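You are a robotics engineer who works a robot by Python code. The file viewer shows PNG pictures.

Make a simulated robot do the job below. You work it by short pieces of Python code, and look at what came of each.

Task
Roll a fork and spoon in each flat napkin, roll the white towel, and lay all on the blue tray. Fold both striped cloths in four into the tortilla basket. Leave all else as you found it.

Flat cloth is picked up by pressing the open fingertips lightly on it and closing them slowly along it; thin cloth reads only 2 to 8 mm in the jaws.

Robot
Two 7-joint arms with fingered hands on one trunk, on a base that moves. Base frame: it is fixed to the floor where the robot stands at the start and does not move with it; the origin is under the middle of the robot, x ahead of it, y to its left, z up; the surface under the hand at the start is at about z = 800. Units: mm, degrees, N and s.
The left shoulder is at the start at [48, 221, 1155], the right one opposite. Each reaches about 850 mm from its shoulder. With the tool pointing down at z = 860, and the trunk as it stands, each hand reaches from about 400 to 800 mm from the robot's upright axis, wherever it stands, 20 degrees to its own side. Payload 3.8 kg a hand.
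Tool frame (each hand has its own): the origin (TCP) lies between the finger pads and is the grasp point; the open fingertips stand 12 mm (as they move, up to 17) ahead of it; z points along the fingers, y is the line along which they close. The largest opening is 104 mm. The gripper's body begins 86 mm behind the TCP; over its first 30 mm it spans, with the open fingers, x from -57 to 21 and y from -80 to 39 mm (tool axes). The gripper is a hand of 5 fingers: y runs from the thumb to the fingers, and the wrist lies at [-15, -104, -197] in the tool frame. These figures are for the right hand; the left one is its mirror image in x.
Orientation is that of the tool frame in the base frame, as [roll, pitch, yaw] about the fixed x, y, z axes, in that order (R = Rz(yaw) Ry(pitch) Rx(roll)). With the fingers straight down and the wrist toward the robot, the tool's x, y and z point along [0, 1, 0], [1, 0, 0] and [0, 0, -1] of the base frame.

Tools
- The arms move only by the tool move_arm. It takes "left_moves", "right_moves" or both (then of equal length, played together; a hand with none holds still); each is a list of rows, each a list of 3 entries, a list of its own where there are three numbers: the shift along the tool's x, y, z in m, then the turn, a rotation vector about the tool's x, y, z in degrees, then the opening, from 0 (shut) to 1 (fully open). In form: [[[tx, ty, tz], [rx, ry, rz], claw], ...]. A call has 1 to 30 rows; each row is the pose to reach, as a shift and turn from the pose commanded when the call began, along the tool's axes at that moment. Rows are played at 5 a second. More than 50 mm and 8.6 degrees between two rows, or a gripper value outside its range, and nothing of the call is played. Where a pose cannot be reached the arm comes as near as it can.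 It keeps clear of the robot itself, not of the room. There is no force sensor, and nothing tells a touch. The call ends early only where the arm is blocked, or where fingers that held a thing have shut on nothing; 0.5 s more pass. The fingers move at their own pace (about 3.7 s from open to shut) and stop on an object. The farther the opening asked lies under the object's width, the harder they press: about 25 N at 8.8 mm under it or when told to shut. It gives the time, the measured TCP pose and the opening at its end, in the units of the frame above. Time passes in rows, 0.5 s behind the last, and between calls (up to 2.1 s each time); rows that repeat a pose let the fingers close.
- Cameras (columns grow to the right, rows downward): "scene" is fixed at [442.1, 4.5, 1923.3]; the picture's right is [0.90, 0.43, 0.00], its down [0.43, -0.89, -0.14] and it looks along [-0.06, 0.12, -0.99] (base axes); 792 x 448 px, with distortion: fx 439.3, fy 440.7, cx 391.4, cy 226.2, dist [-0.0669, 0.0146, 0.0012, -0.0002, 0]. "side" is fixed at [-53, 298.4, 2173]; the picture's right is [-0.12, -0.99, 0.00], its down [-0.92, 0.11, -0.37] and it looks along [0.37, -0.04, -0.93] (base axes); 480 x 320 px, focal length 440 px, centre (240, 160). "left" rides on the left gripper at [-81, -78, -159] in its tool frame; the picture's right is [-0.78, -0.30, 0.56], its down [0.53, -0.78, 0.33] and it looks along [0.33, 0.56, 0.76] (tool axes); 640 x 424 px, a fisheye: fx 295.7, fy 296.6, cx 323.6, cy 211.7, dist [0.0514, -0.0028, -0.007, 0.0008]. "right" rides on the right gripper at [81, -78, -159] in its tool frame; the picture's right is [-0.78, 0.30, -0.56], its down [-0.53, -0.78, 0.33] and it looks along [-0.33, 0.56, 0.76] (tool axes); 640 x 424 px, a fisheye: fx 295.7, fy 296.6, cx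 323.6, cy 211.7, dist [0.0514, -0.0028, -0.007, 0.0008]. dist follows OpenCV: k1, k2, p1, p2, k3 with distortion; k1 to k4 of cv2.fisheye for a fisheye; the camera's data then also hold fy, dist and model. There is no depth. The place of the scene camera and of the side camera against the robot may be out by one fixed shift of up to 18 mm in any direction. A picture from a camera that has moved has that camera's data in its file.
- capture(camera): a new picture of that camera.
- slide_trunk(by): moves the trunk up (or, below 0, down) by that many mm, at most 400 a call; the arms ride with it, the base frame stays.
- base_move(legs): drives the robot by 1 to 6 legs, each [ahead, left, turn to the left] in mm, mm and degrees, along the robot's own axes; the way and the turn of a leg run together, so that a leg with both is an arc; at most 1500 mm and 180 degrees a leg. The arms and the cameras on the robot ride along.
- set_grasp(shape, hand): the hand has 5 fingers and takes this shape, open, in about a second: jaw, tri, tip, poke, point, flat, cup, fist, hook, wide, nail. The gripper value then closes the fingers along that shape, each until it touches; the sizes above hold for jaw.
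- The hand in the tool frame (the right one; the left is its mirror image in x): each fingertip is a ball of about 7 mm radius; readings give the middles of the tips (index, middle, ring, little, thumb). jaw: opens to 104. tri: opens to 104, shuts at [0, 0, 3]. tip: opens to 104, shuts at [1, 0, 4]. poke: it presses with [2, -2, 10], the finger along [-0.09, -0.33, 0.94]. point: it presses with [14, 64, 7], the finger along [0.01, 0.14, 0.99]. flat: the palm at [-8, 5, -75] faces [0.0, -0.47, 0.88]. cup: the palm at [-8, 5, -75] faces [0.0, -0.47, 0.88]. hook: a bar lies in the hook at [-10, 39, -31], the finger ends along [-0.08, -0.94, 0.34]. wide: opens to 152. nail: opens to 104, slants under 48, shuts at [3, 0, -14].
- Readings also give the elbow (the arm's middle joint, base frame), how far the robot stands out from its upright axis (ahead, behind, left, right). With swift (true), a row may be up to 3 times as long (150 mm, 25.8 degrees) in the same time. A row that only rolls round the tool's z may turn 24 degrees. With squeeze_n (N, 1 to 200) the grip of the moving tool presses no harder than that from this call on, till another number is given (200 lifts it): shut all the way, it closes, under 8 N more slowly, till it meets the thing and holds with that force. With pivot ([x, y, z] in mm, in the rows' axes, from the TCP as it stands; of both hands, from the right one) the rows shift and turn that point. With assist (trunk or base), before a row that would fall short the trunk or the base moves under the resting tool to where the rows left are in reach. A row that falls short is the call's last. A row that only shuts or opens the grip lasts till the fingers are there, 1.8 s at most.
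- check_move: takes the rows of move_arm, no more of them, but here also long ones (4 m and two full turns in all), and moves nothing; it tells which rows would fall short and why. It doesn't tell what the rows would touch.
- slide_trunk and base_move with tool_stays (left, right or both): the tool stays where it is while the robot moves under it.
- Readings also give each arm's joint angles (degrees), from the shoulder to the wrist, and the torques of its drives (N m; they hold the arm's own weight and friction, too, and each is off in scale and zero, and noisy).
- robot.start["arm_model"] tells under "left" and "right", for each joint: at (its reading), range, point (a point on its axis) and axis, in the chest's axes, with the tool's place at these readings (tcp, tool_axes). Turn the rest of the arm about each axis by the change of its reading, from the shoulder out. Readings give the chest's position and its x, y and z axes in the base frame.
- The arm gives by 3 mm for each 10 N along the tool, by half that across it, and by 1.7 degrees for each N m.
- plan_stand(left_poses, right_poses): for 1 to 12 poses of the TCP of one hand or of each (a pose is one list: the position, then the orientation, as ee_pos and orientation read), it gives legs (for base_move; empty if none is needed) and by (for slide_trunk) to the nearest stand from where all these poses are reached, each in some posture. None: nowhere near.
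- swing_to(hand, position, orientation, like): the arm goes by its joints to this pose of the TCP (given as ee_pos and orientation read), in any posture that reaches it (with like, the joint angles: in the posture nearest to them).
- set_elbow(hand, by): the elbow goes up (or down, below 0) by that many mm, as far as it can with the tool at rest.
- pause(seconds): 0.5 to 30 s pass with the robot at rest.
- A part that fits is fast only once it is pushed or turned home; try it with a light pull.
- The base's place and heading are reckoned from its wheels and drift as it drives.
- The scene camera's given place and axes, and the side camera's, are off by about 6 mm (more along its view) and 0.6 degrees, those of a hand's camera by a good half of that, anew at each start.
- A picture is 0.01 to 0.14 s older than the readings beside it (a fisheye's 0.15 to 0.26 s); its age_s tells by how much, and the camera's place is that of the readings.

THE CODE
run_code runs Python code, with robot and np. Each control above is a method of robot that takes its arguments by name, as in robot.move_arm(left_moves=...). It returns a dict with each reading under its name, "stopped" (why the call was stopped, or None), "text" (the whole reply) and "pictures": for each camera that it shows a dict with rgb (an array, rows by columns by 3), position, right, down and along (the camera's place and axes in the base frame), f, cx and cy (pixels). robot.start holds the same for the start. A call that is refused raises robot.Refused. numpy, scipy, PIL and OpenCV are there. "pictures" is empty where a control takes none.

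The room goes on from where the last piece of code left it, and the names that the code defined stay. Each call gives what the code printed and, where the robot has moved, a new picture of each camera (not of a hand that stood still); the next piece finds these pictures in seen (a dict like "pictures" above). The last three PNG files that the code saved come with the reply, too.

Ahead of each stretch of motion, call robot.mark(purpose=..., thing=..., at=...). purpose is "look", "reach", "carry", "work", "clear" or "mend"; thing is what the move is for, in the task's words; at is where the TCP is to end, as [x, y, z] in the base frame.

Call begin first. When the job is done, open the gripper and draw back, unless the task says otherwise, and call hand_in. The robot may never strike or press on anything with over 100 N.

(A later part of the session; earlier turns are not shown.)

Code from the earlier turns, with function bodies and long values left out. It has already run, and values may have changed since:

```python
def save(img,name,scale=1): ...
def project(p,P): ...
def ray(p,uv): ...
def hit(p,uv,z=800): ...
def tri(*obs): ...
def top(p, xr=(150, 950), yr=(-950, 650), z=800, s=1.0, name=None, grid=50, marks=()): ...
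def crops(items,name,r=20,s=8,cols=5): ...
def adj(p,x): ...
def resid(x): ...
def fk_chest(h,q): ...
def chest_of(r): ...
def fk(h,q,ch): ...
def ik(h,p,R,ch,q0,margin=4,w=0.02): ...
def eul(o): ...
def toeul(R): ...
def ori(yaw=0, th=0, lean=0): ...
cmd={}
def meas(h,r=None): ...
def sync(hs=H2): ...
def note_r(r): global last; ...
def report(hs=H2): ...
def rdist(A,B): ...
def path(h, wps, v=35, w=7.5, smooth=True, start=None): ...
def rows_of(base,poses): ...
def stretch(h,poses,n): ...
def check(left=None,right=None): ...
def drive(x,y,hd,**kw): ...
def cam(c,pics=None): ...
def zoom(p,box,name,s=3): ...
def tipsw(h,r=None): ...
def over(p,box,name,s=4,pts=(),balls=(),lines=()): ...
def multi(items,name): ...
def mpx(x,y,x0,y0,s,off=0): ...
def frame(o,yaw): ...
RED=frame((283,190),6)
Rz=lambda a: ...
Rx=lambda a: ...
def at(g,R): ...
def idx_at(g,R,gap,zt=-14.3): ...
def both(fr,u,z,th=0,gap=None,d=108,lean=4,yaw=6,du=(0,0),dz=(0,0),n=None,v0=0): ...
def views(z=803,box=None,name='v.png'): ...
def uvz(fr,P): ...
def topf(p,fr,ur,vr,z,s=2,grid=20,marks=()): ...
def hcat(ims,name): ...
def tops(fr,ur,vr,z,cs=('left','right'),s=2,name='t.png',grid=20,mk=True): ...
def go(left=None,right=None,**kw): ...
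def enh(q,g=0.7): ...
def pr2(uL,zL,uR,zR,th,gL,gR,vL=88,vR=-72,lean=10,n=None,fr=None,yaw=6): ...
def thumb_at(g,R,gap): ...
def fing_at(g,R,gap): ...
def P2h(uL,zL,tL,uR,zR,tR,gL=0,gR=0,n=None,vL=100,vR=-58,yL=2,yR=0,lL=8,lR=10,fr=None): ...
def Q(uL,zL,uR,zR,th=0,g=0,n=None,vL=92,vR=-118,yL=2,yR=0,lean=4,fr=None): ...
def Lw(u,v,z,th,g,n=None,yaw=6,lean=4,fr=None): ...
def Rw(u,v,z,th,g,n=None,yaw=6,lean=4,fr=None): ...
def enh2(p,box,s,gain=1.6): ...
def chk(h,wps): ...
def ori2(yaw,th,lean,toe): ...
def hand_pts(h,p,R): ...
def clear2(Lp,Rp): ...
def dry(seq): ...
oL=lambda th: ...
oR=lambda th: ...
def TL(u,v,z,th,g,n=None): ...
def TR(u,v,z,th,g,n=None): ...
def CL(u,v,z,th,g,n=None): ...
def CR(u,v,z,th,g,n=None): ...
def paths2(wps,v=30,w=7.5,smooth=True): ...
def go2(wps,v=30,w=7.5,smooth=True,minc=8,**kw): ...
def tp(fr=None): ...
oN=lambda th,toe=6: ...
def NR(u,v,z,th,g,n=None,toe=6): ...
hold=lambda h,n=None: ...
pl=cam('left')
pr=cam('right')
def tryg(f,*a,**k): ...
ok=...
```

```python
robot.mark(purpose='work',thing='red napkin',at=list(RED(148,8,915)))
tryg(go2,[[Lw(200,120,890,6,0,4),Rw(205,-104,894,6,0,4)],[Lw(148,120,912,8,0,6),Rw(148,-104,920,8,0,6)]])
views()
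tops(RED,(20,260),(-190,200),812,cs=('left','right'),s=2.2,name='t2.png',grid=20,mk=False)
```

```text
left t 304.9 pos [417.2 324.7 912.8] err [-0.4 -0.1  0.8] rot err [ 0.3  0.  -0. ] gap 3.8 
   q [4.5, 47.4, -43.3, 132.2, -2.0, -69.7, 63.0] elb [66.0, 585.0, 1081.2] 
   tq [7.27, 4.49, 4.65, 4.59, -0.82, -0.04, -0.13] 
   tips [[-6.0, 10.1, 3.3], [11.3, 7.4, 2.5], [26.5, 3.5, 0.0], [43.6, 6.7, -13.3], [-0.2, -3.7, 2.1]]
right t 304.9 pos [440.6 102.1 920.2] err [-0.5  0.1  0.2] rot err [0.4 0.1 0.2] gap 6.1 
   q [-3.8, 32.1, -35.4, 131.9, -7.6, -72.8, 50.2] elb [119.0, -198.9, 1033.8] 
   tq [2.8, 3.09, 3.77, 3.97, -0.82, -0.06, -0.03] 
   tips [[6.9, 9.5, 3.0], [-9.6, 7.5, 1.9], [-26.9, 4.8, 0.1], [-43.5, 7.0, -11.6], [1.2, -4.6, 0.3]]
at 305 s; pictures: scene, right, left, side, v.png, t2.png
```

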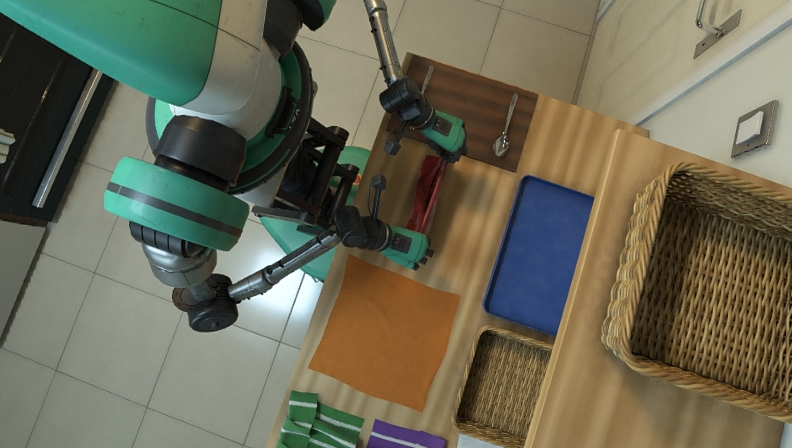

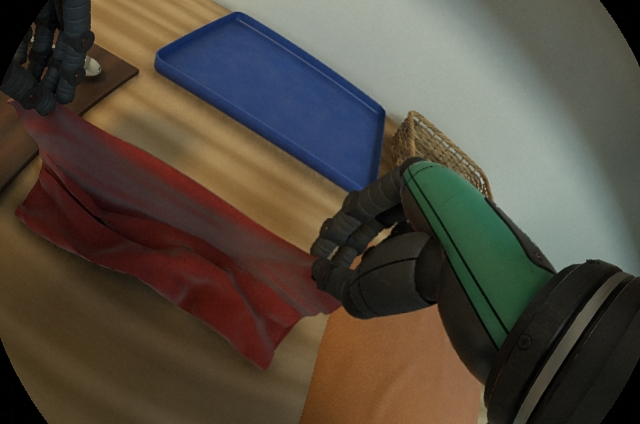

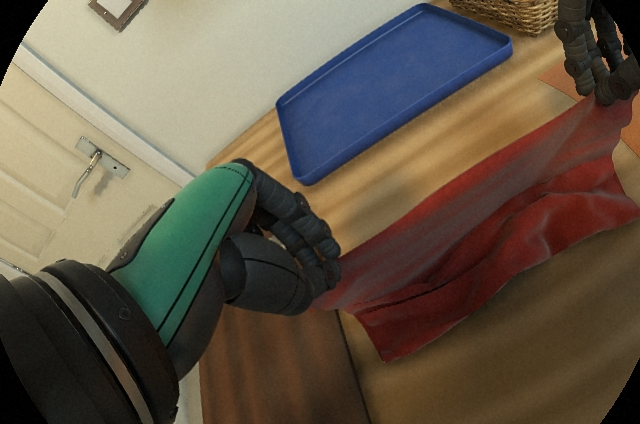

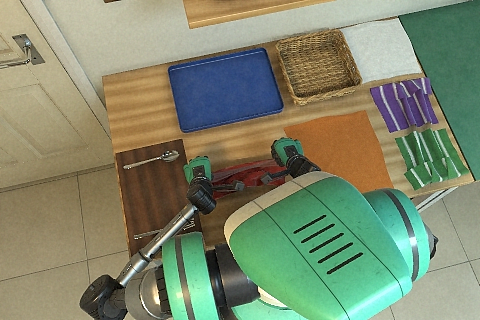

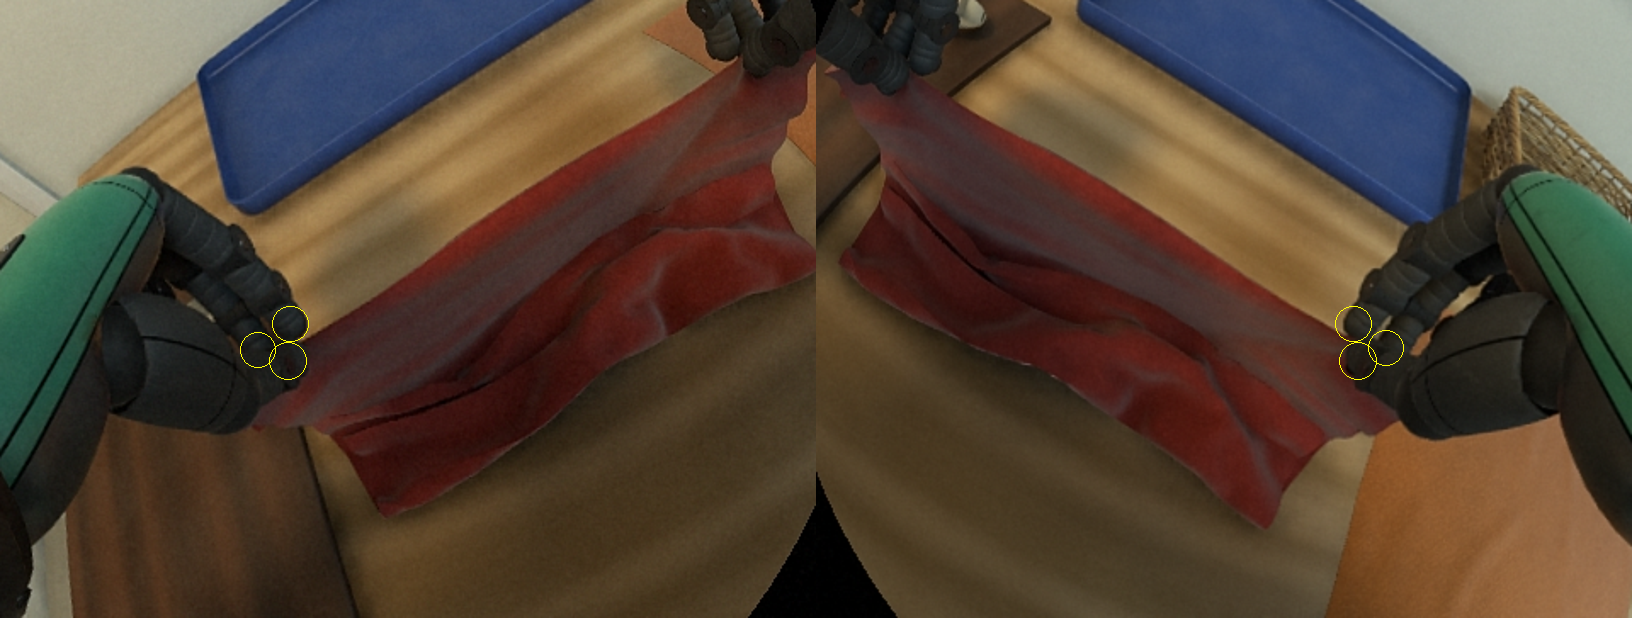

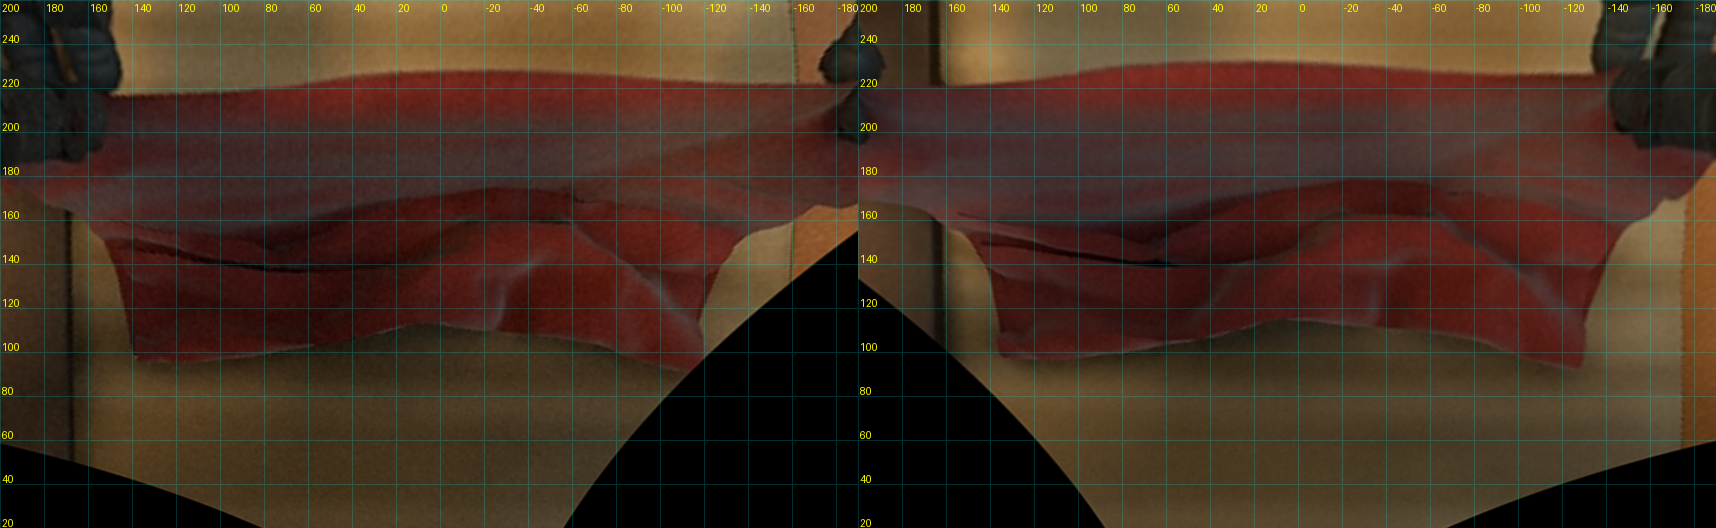

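```python
tryg(go2,[[Lw(124,121,928,8,0,5),Rw(120,-105,940,8,0,5)]])
views()
tops(RED,(20,260),(-190,200),812,cs=('left','right'),s=2.2,name='t2.png',grid=20,mk=False)
print(chk('left',[Lw(75,120,905,12,0),Lw(20,120,850,18,0),Lw(5,120,820,20,0)]))
print(chk('right',[Rw(75,-104,905,12,0),Rw(20,-104,850,18,0),Rw(5,-104,820,20,0)]))
```

```text
left t 306.6 pos [393.8 322.8 928.5] err [ 0.1 -0.5  0.5] rot err [ 0.3  0.  -0. ] gap 3.8 
   q [1.6, 50.0, -42.7, 138.0, -3.2, -72.4, 64.4] elb [55.0, 593.2, 1089.2] 
   tq [5.75, 5.31, 4.71, 4.57, -1.02, -0.38, -0.14] 
   tips [[-6.0, 10.1, 3.3], [11.3, 7.4, 2.5], [26.5, 3.5, 0.0], [43.6, 6.7, -13.3], [-0.2, -3.7, 2.1]]
right t 306.6 pos [412.8  98.3 939.9] err [-0.5  0.2 -0.1] rot err [0.4 0.2 0.3] gap 6.1 
   q [-7.5, 33.9, -35.3, 138.7, -9.2, -76.3, 50.8] elb [105.0, -208.0, 1039.0] 
   tq [2.5, 2.91, 4.03, 3.34, -1.12, -0.17, -0.08] 
   tips [[6.9, 9.5, 3.0], [-9.6, 7.5, 1.9], [-26.9, 4.8, 0.1], [-43.5, 7.0, -11.6], [0.6, -4.0, 1.5]]
every row is in reach
left fingertips at the last pose, as now bent (base frame): [[286.0, 305.0, 820.0], [281.0, 322.0, 820.0], [276.0, 338.0, 820.0], [274.0, 354.0, 831.0], [272.0, 310.0, 817.0]]
right hand would fall short: row 3 (row 3: the arm would meet the robot's body; short by 4.0 mm and 0.0 degrees; the last pose is in reach with the trunk moved by -50.0 mm; with assist the robot looks for a place from which the rows are in reach)
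right fingertips at the last pose, as now bent (base frame): [[307.0, 95.0, 821.0], [308.0, 78.0, 820.0], [307.0, 61.0, 820.0], [307.0, 44.0, 831.0], [29
at 307 s; pictures: scene, right, left, side, v.png, t2.png
```

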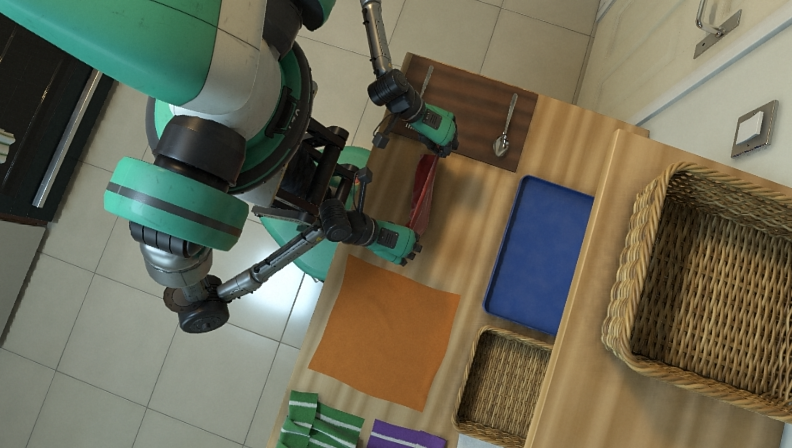

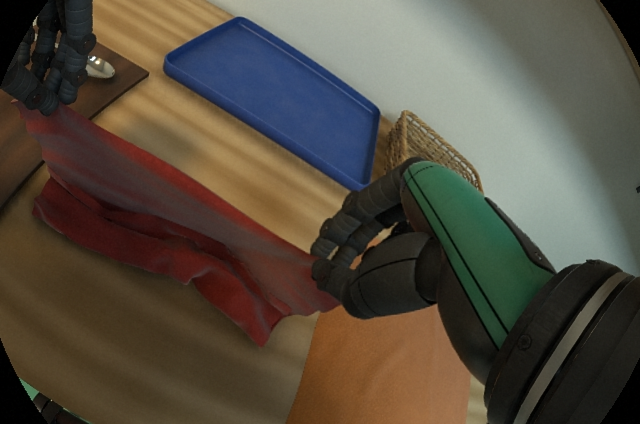

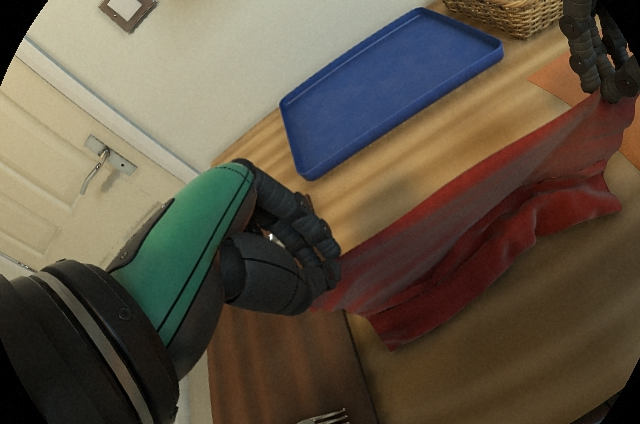

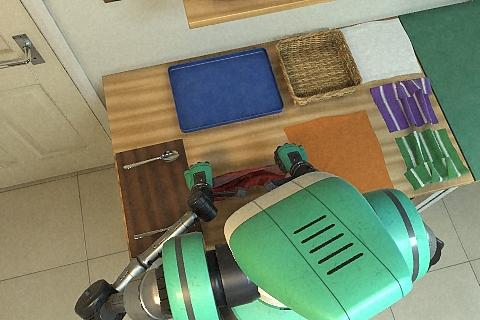

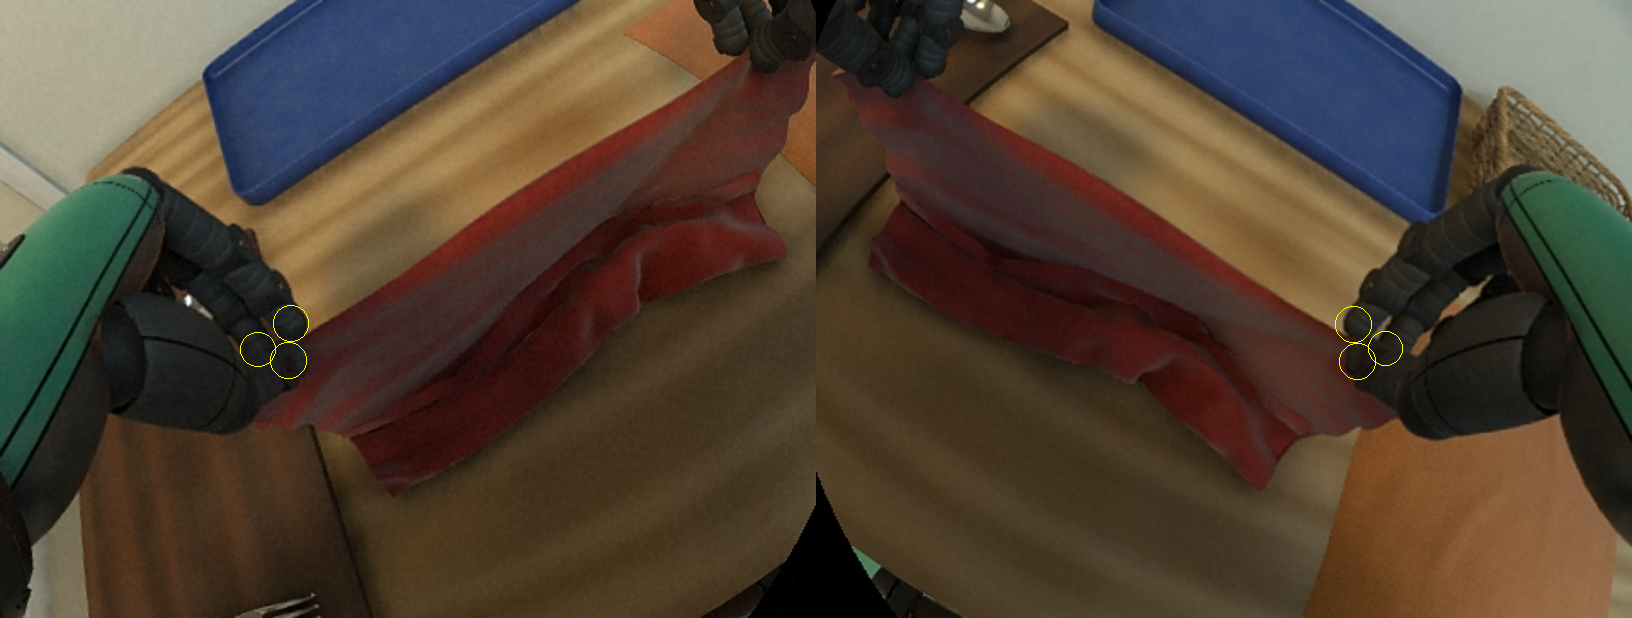

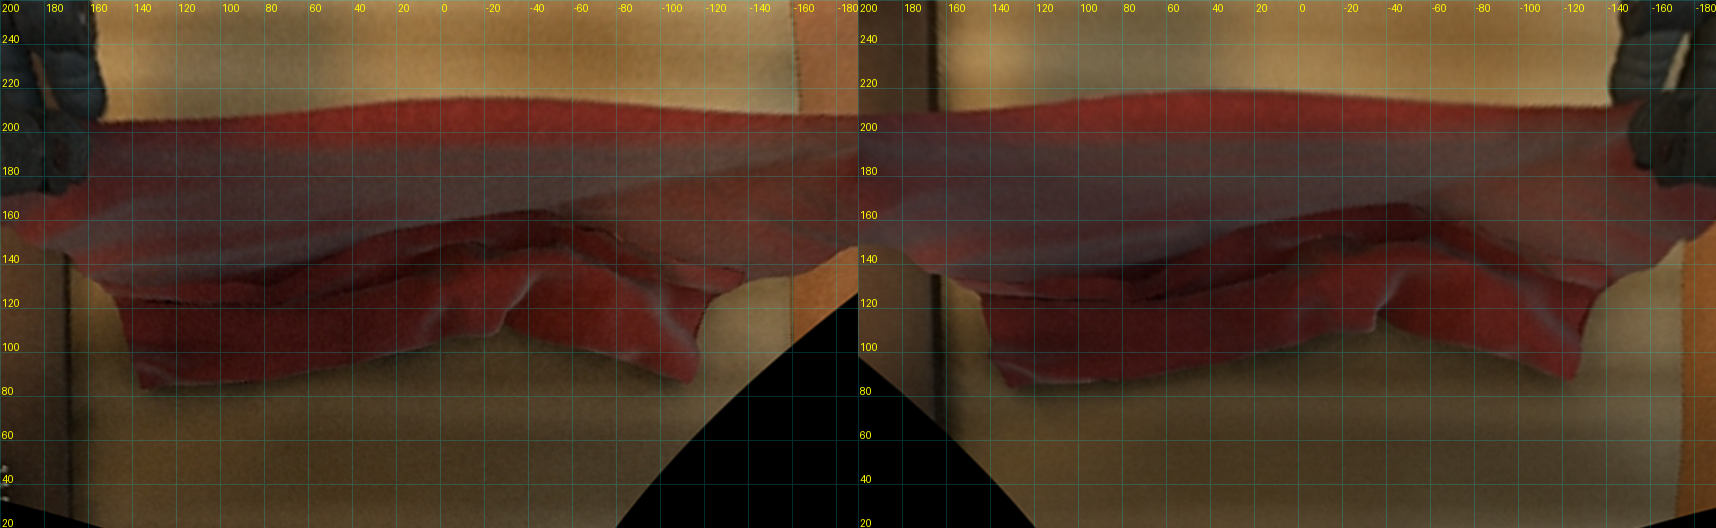

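```python
robot.mark(purpose='work',thing='red napkin',at=list(RED(22,8,820)))
ok=tryg(go2,[[Lw(82,121,914,8,0,3),Rw(76,-105,924,8,0,3)],[Lw(44,121,876,8,0,3),Rw(34,-105,882,8,0,3)],[Lw(27,121,822,8,0,4),Rw(16,-105,824,8,0,4)]])
views()
tops(RED,(-40,220),(-190,200),812,cs=('left','right'),s=2.2,name='t2.png',grid=20,mk=False)
```

```text
left t 309.5 pos [297.2 313.  822.4] err [-0.  -0.2  0.4] rot err [-0.  -0.2 -0.2] gap 3.8 
   q [-16.1, 52.0, -51.6, 130.6, -31.2, -59.7, 81.9] elb [-9.9, 591.0, 1097.8] 
   tq [2.79, 4.98, 2.78, 4.88, -0.94, -0.51, -0.1] 
   tips [[-6.0, 10.1, 3.3], [11.3, 7.4, 2.5], [26.5, 3.5, 0.0], [43.6, 6.7, -13.3], [-0.2, -3.7, 2.1]]
right t 309.5 pos [309.9  87.7 824.6] err [0.  0.5 0.6] rot err [0.  0.  0.3] gap 6.1 
   q [-27.7, 38.8, -42.8, 130.3, -35.9, -57.7, 69.8] elb [24.0, -235.9, 1071.9] 
   tq [-1.99, 4.71, 1.96, 3.66, -0.97, -0.4, -0.05] 
   tips [[6.9, 9.5, 3.0], [-9.6, 7.5, 1.9], [-26.9, 4.8, 0.1], [-43.5, 7.0, -11.6], [0.6, -4.0, 1.5]]
at 310 s; pictures: scene, right, left, side, v.png, t2.png
```

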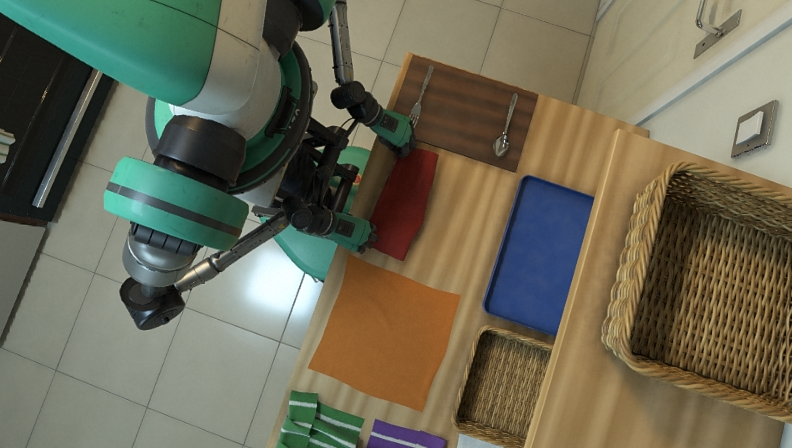

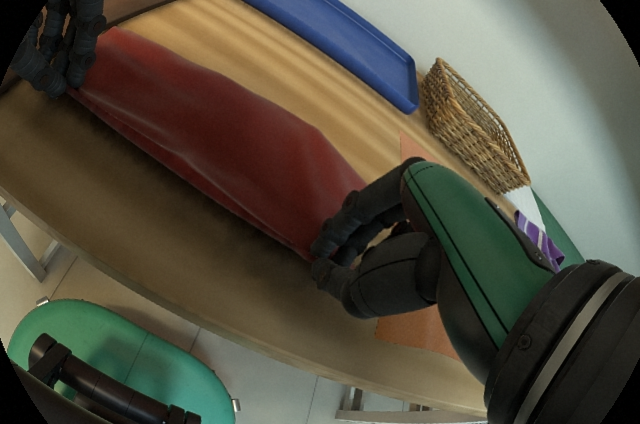

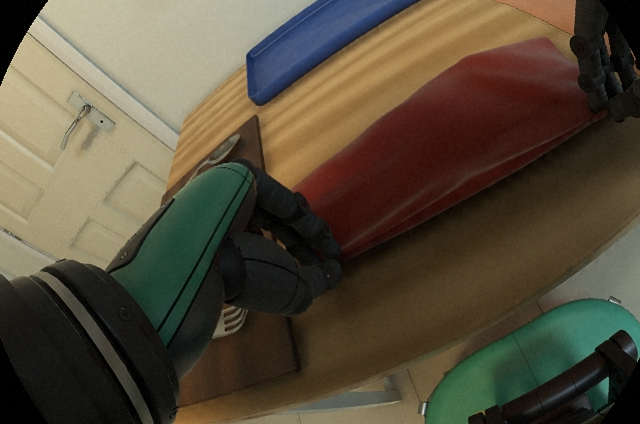

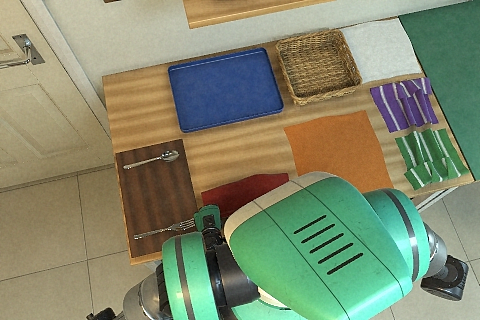

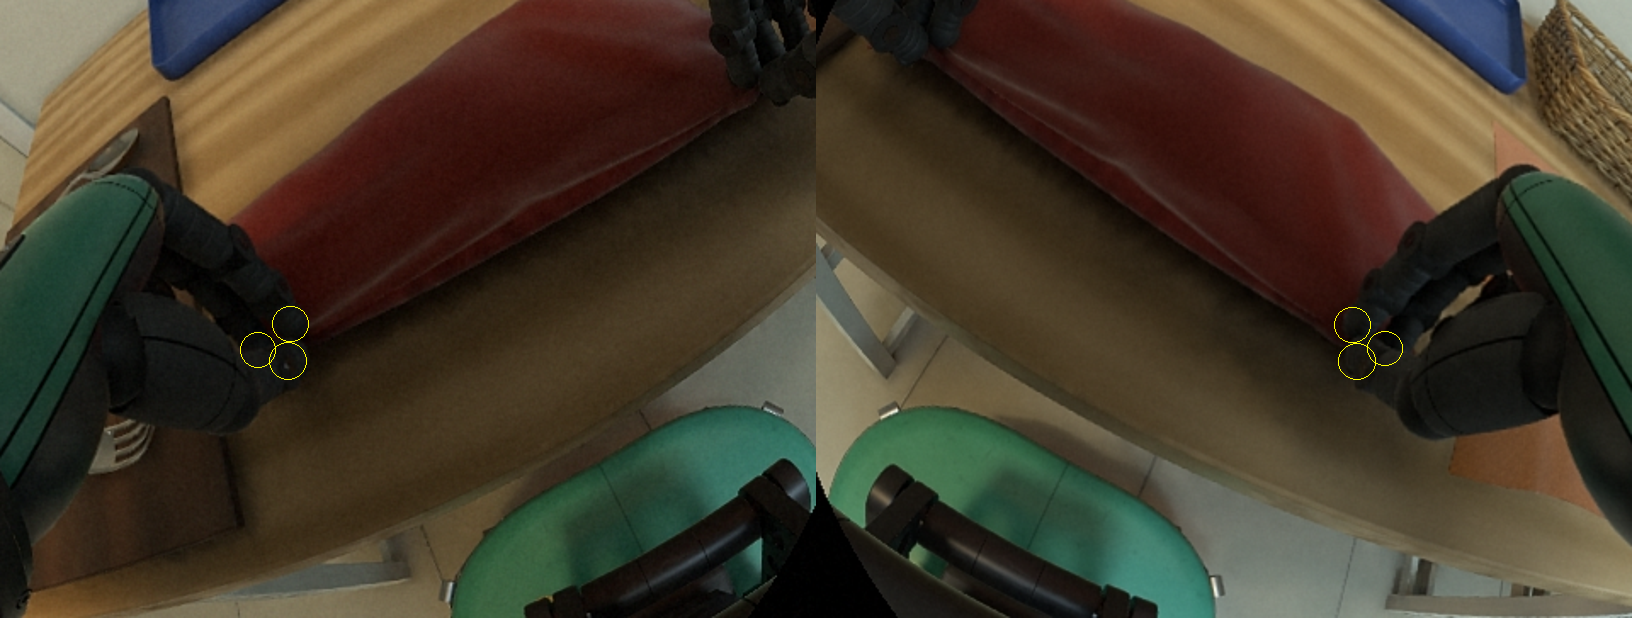

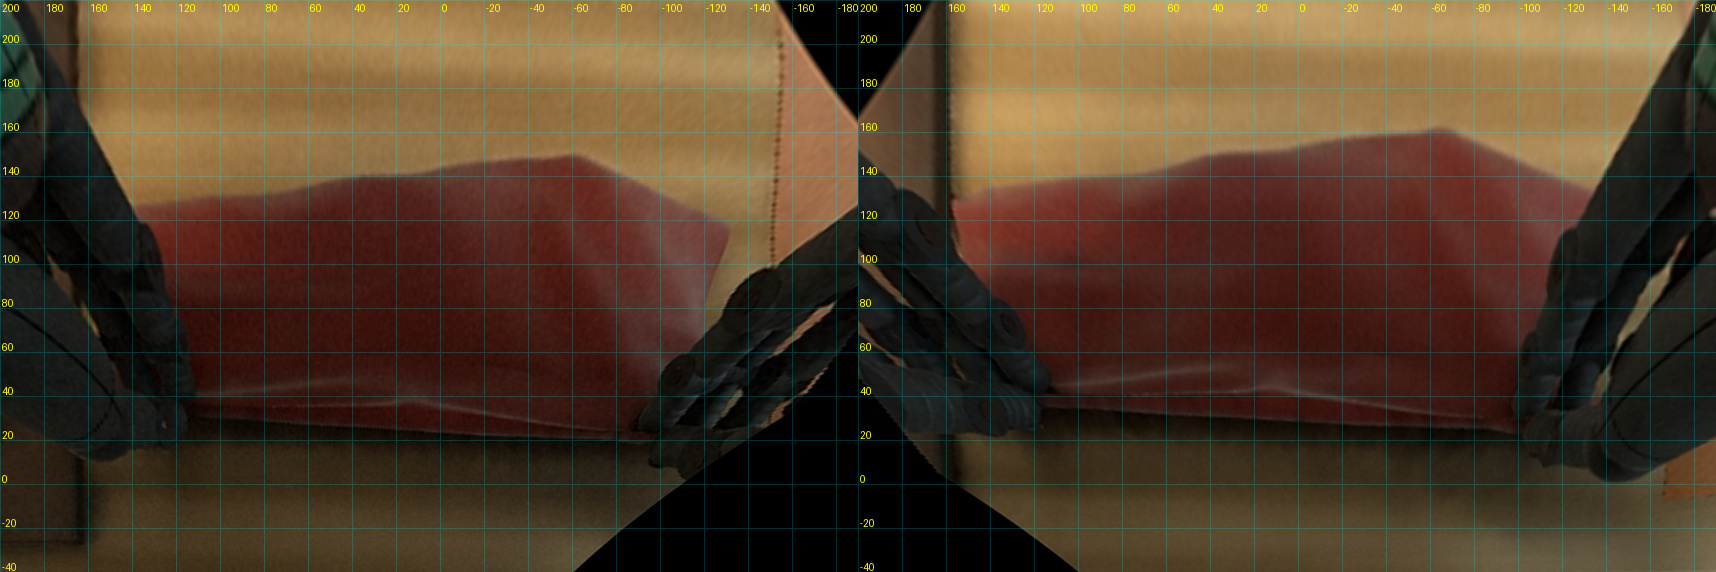

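```python
robot.mark(purpose='clear',thing='red napkin',at=list(RED(100,8,860)))
ok=tryg(go2,[[Lw(24,121,822,8,18,3),Rw(13,-105,824,8,18,3)],[Lw(22,121,848,6,28,2),Rw(12,-105,850,6,28,2)],[Lw(100,126,868,2,58,6),Rw(96,-112,870,2,54,6)]],squeeze_n=20)
views()
tops(RED,(-20,200),(-190,200),810,cs=('left','right'),s=2.2,name='t2.png',grid=20,mk=True)
tops(RED,(-20,200),(-190,200),810,cs=('scene','side'),s=2.2,name='t.png',grid=20,mk=False)
```

```text
left t 313.0 pos [368.7 326.7 867.3] err [-0.6  0.9 -0.7] rot err [ 0.2 -0.1  0. ] gap 57.8 
   q [-2.3, 50.0, -44.6, 131.8, -3.3, -67.2, 65.9] elb [40.0, 590.9, 1088.1] 
   tq [5.06, 4.57, 3.8, 5.45, -0.72, 0.32, 0.02] 
   tips [[-5.7, 36.1, 4.1], [11.4, 35.8, 3.6], [27.5, 35.4, -0.5], [42.0, 38.2, -13.1], [0.2, -37.2, 3.1]]
right t 313.0 pos [390.8  88.9 870.2] err [0.6 0.3 0.2] rot err [ 0.3 -0.1  0.3] gap 52.4 
   q [-11.0, 36.4, -37.1, 131.4, -8.6, -69.6, 54.6] elb [91.1, -220.1, 1047.1] 
   tq [1.23, 3.15, 2.79, 4.24, -0.67, 0.15, 0.01] 
   tips [[5.6, 34.0, 3.5], [-11.1, 34.6, 3.8], [-27.2, 34.3, -0.4], [-43.0, 36.1, -12.8], [0.8, -34.8, 2.1]]
at 313 s; pictures: scene, right, left, side, v.png, t2.png, t.png
```

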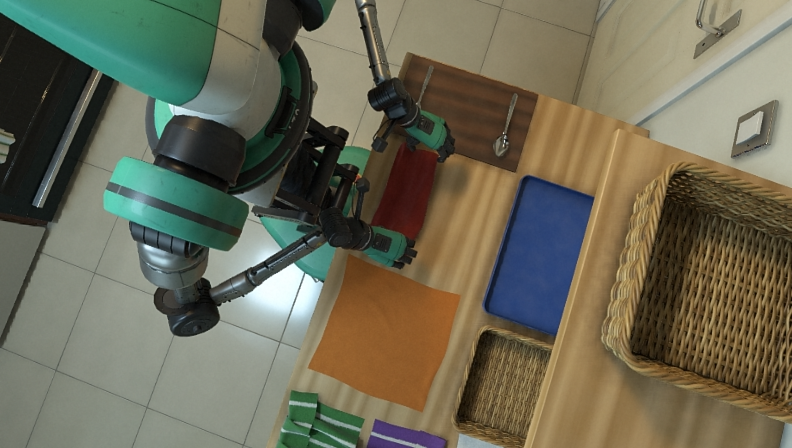

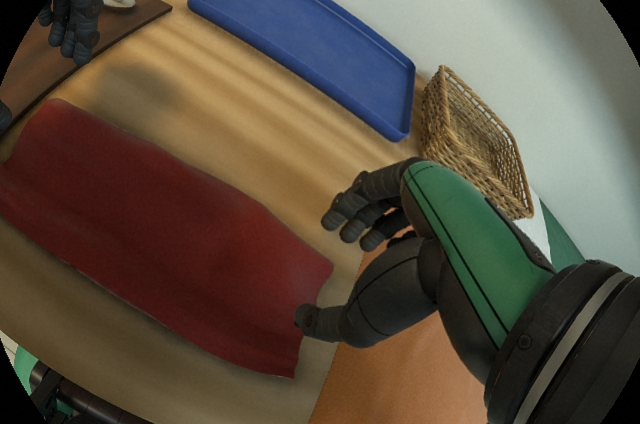

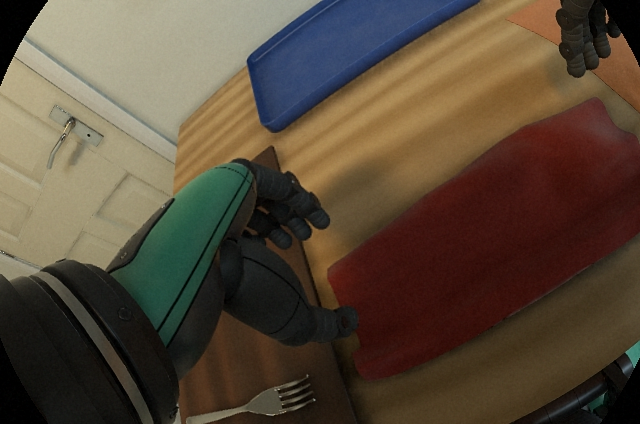

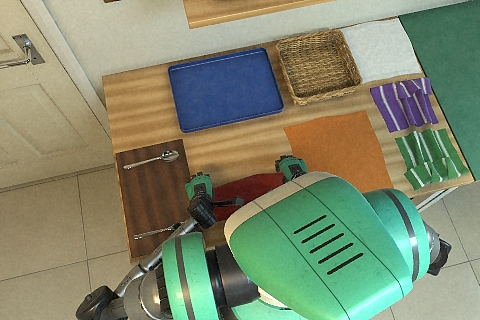

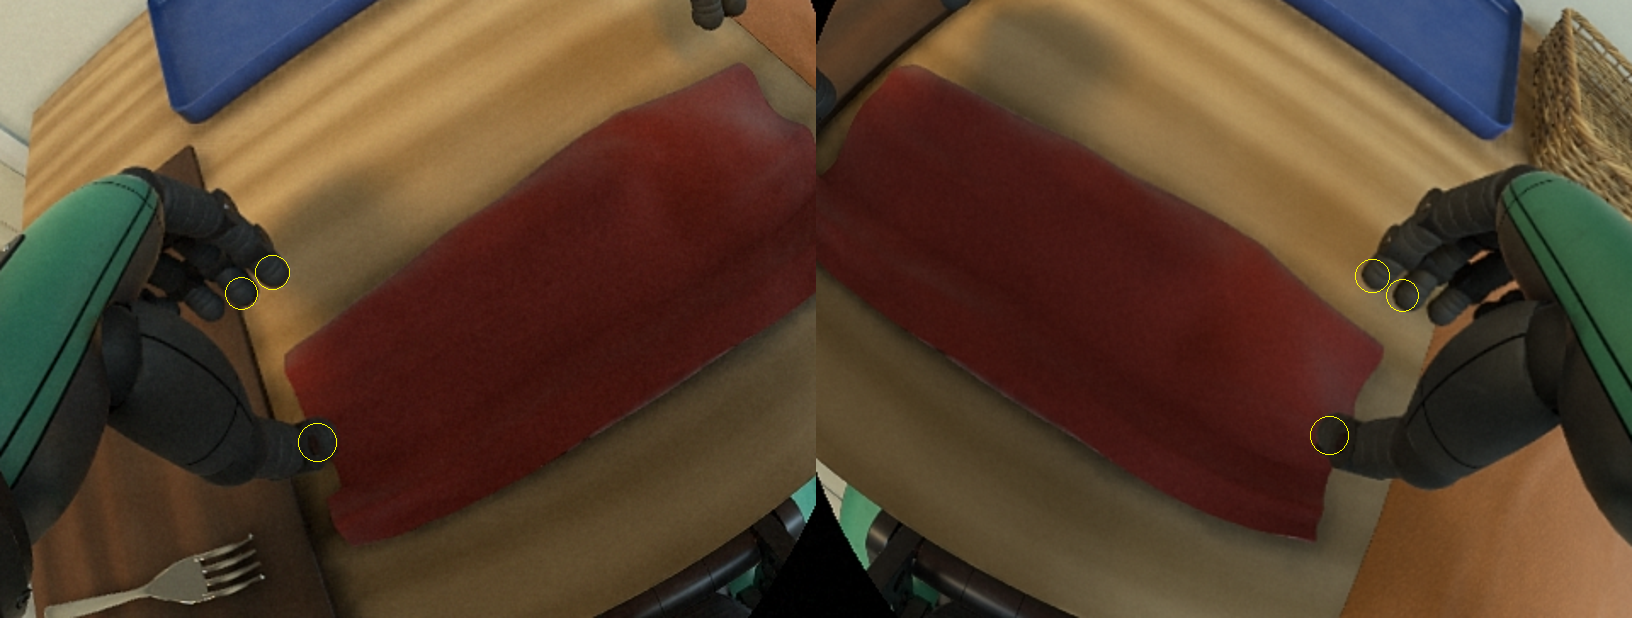

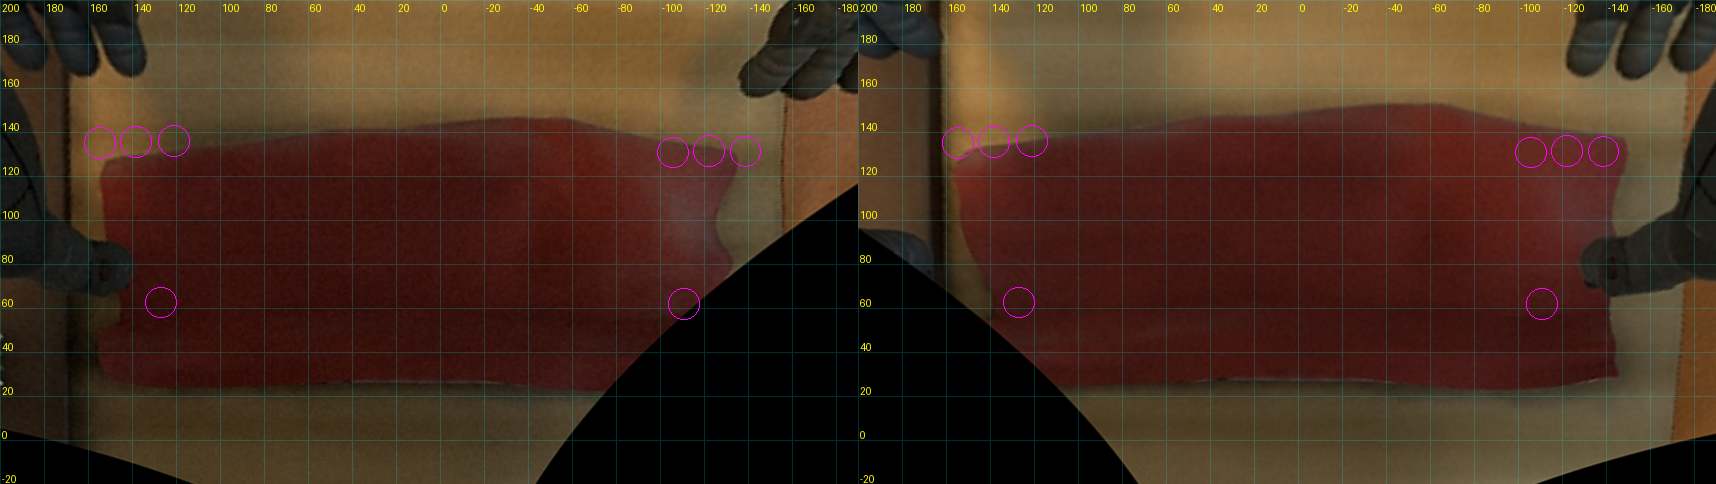

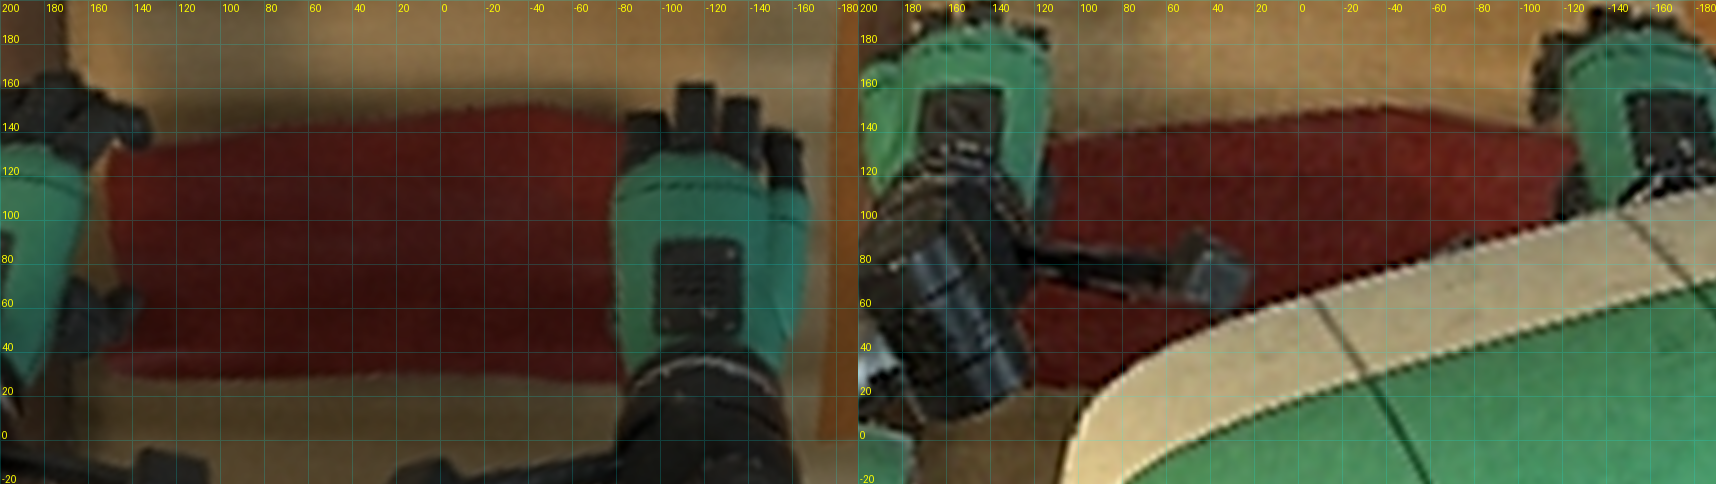

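```python
robot.mark(purpose='reach',thing='red napkin',at=list(RED(97,8,811)))
ok=tryg(go2,[[Lw(105,124,836,1.5,62,2),Rw(109,-109,838,1.5,64,2)],[Lw(105,124,810,1.2,62,3),Rw(109,-109,812,1.2,64,3)]])
tp()
if ok: ok=tryg(go2,[[Lw(100,124,809.8,2,26,10),Rw(104,-109,811.8,2,26,10)],[Lw(96,124,809.6,3.5,0,11),Rw(100,-109,811.6,3.5,0,11)]],squeeze_n=5)
tp()
views()
```

```text
left t 314.4 pos [373.4 324.4 810.5] err [-1.1  0.1  0.5] rot err [-0.1  0.2 -0. ] gap 61.9 
   q [-2.0, 46.0, -47.6, 121.3, -6.4, -60.0, 67.0] elb [40.9, 575.0, 1073.0] 
   tq [5.21, 4.12, 3.23, 5.21, -0.46, 0.17, -0.05] 
   tips [[-6.2, 38.5, 3.8], [11.6, 38.4, 3.6], [26.9, 37.9, -0.3], [41.5, 39.3, -11.4], [1.4, -39.4, 3.6]]
right t 314.4 pos [402.9  92.7 812.8] err [ 0.1 -0.3  0.8] rot err [ 0.1 -0.2  0.1] gap 64.2 
   q [-9.6, 33.0, -38.8, 119.9, -10.8, -61.7, 55.4] elb [93.2, -203.9, 1036.9] 
   tq [1.53, 1.85, 2.07, 3.27, -0.55, 0.03, 0.01] 
   tips [[6.2, 39.5, 3.9], [-10.8, 38.1, 3.9], [-26.9, 40.2, 0.2], [-42.1, 41.7, -12.5], [0.2, -40.1, 3.5]]
left [[142.5, 117.7, 807.8], [142.4, 135.5, 806.7], [141.9, 151.0, 809.5], [64.6, 125.4, 806.1]]
right [[148.6, -102.8, 810.3], [147.3, -119.7, 809.1], [149.4, -136.0, 811.7], [69.1, -108.9, 808.3]]
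left t 319.1 pos [364.9 324.1 810.1] err [-0.6  0.7  0.5] rot err [ 0.2  0.  -0.1] gap 12.5 
   q [-4.9, 46.6, -47.8, 122.4, -12.2, -58.8, 69.7] elb [30.2, 576.1, 1074.0] 
   tq [4.75, 3.95, 3.03, 5.46, -0.48, 0.04, -0.05] 
   tips [[-6.1, 11.2, 2.2], [11.6, 13.6, 3.0], [27.9, 8.7, -0.2], [42.5, 9.5, -12.0], [-0.8, -9.6, 1.9]]
right t 319.1 pos [394.5  92.  812.8] err [ 0.7 -0.   1.2] rot err [ 0.  -0.1  0.1] gap 26.2 
   q [-12.4, 33.4, -39.0, 121.1, -15.4, -59.8, 57.6] elb [81.0, -207.0, 1039.9] 
   tq [-0.24, 3.59, 1.83, 3.28, -0.46, -0.12, -0.02] 
   tips [[7.3, 20.3, 3.4], [-12.1, 19.0, 3.5], [-26.8, 14.1, 0.2], [-43.2, 15.4, -12.4], [1.1, -17.8, 1.7]]
left [[106.7, 118.6, 809.0], [109.3, 136.2, 807.2], [104.3, 152.6, 809.0], [86.0, 123.9, 807.7]]
right [[121.1, -101.5, 811.2], [119.9, -120.9, 809.7], [114.9, -135.8, 811.6], [83.0, -107.9, 810.1]]
at 319 s; pictures: scene, right, left, side, v.png
```

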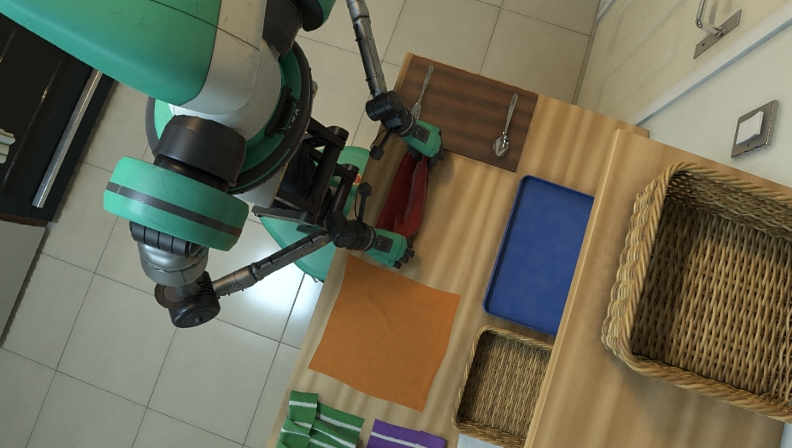

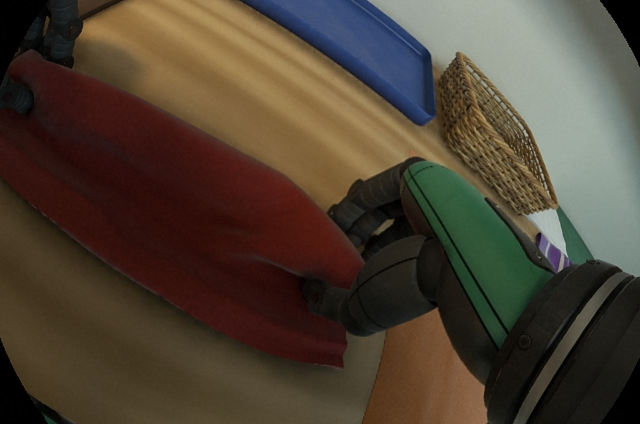

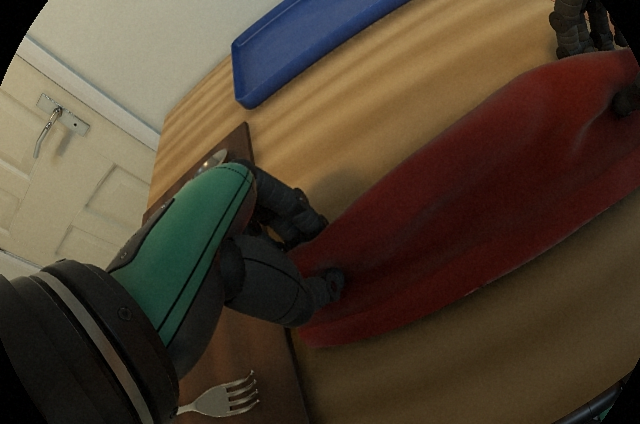

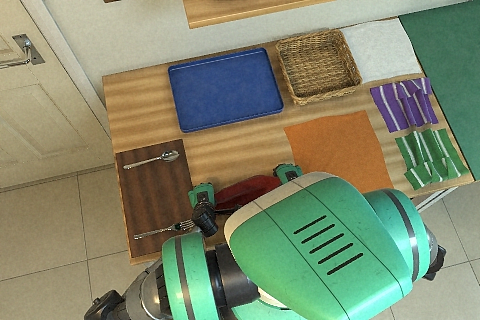

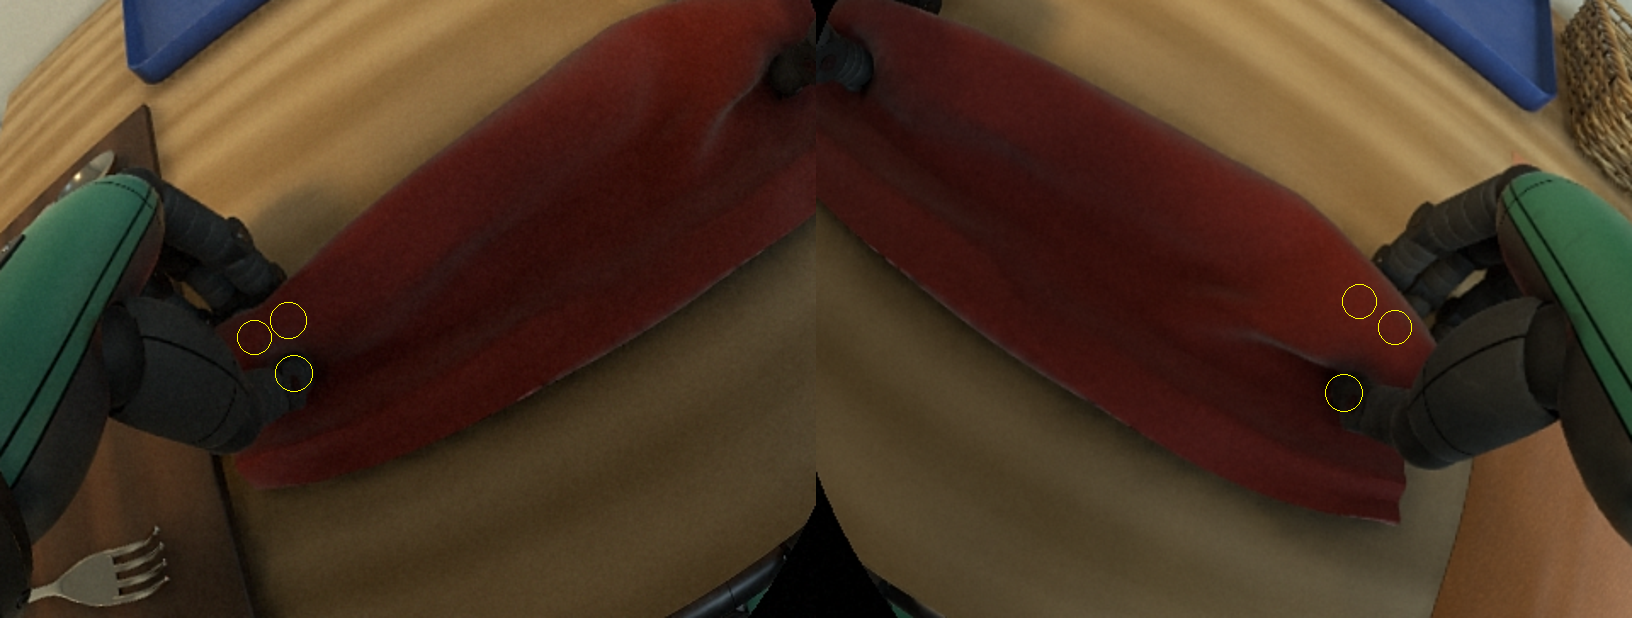

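```python
robot.mark(purpose='work',thing='red napkin',at=list(RED(110,8,845)))
ok=tryg(go2,[[Lw(96,124,809.8,3.5,0,5),Rw(100,-109,811.8,3.5,0,5)]],squeeze_n=9)
if ok: ok=tryg(go2,[[Lw(100,126,838,3.5,0,6),Rw(102,-111,840,3.5,0,6)]])
views()
```

```text
left t 320.6 pos [364.9 324.  810.6] err [-0.6  0.6  0.8] rot err [ 0.2 -0.1 -0. ] gap 8.7 
   q [-4.9, 46.6, -47.7, 122.5, -12.2, -58.8, 69.7] elb [30.2, 576.1, 1074.0] 
   tq [4.02, 4.36, 2.38, 4.88, -0.36, 0.01, -0.07] 
   tips [[-5.9, 11.0, 3.1], [11.2, 11.0, 3.2], [26.5, 5.8, -0.1], [42.2, 8.0, -12.3], [-0.5, -5.8, 0.6]]
right t 320.6 pos [394.1  92.1 813.1] err [0.3 0.1 1.3] rot err [ 0.  -0.1  0. ] gap 23.6 
   q [-12.5, 33.4, -39.0, 121.1, -15.4, -59.8, 57.6] elb [81.0, -207.0, 1039.9] 
   tq [0.16, 3.27, 1.55, 2.9, -0.55, -0.15, -0.04] 
   tips [[6.2, 22.0, 3.5], [-10.8, 18.6, 4.0], [-26.8, 14.1, 0.2], [-43.2, 15.4, -12.4], [1.7, -19.0, 3.1]]
left t 322.3 pos [368.6 326.3 837.7] err [-0.7  0.5 -0.3] rot err [ 0.2 -0.1 -0. ] gap 8.4 
   q [-4.2, 48.4, -46.1, 127.1, -8.8, -62.2, 67.9] elb [33.0, 584.0, 1081.0] 
   tq [5.4, 3.61, 3.51, 5.53, -0.71, 0.26, 0.0] 
   tips [[-6.0, 9.6, 2.8], [10.9, 10.1, 3.8], [26.5, 5.8, -0.1], [42.2, 8.0, -12.3], [-1.2, -6.2, 0.5]]
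right t 322.3 pos [396.1  90.3 839.5] err [ 0.1  0.  -0.5] rot err [ 0.  -0.2  0.1] gap 12.5 
   q [-12.2, 34.5, -37.8, 125.8, -13.1, -63.7, 55.8] elb [83.0, -211.9, 1042.1] 
   tq [1.77, 2.06, 2.64, 4.14, -0.69, 0.16, 0.01] 
   tips [[6.5, 10.4, 2.0], [-10.3, 11.6, 2.8], [-27.7, 9.9, 0.5], [-42.3, 11.1, -11.7], [1.5, -5.0, 1.6]]
at 322 s; pictures: scene, right, left, side, v.png
```

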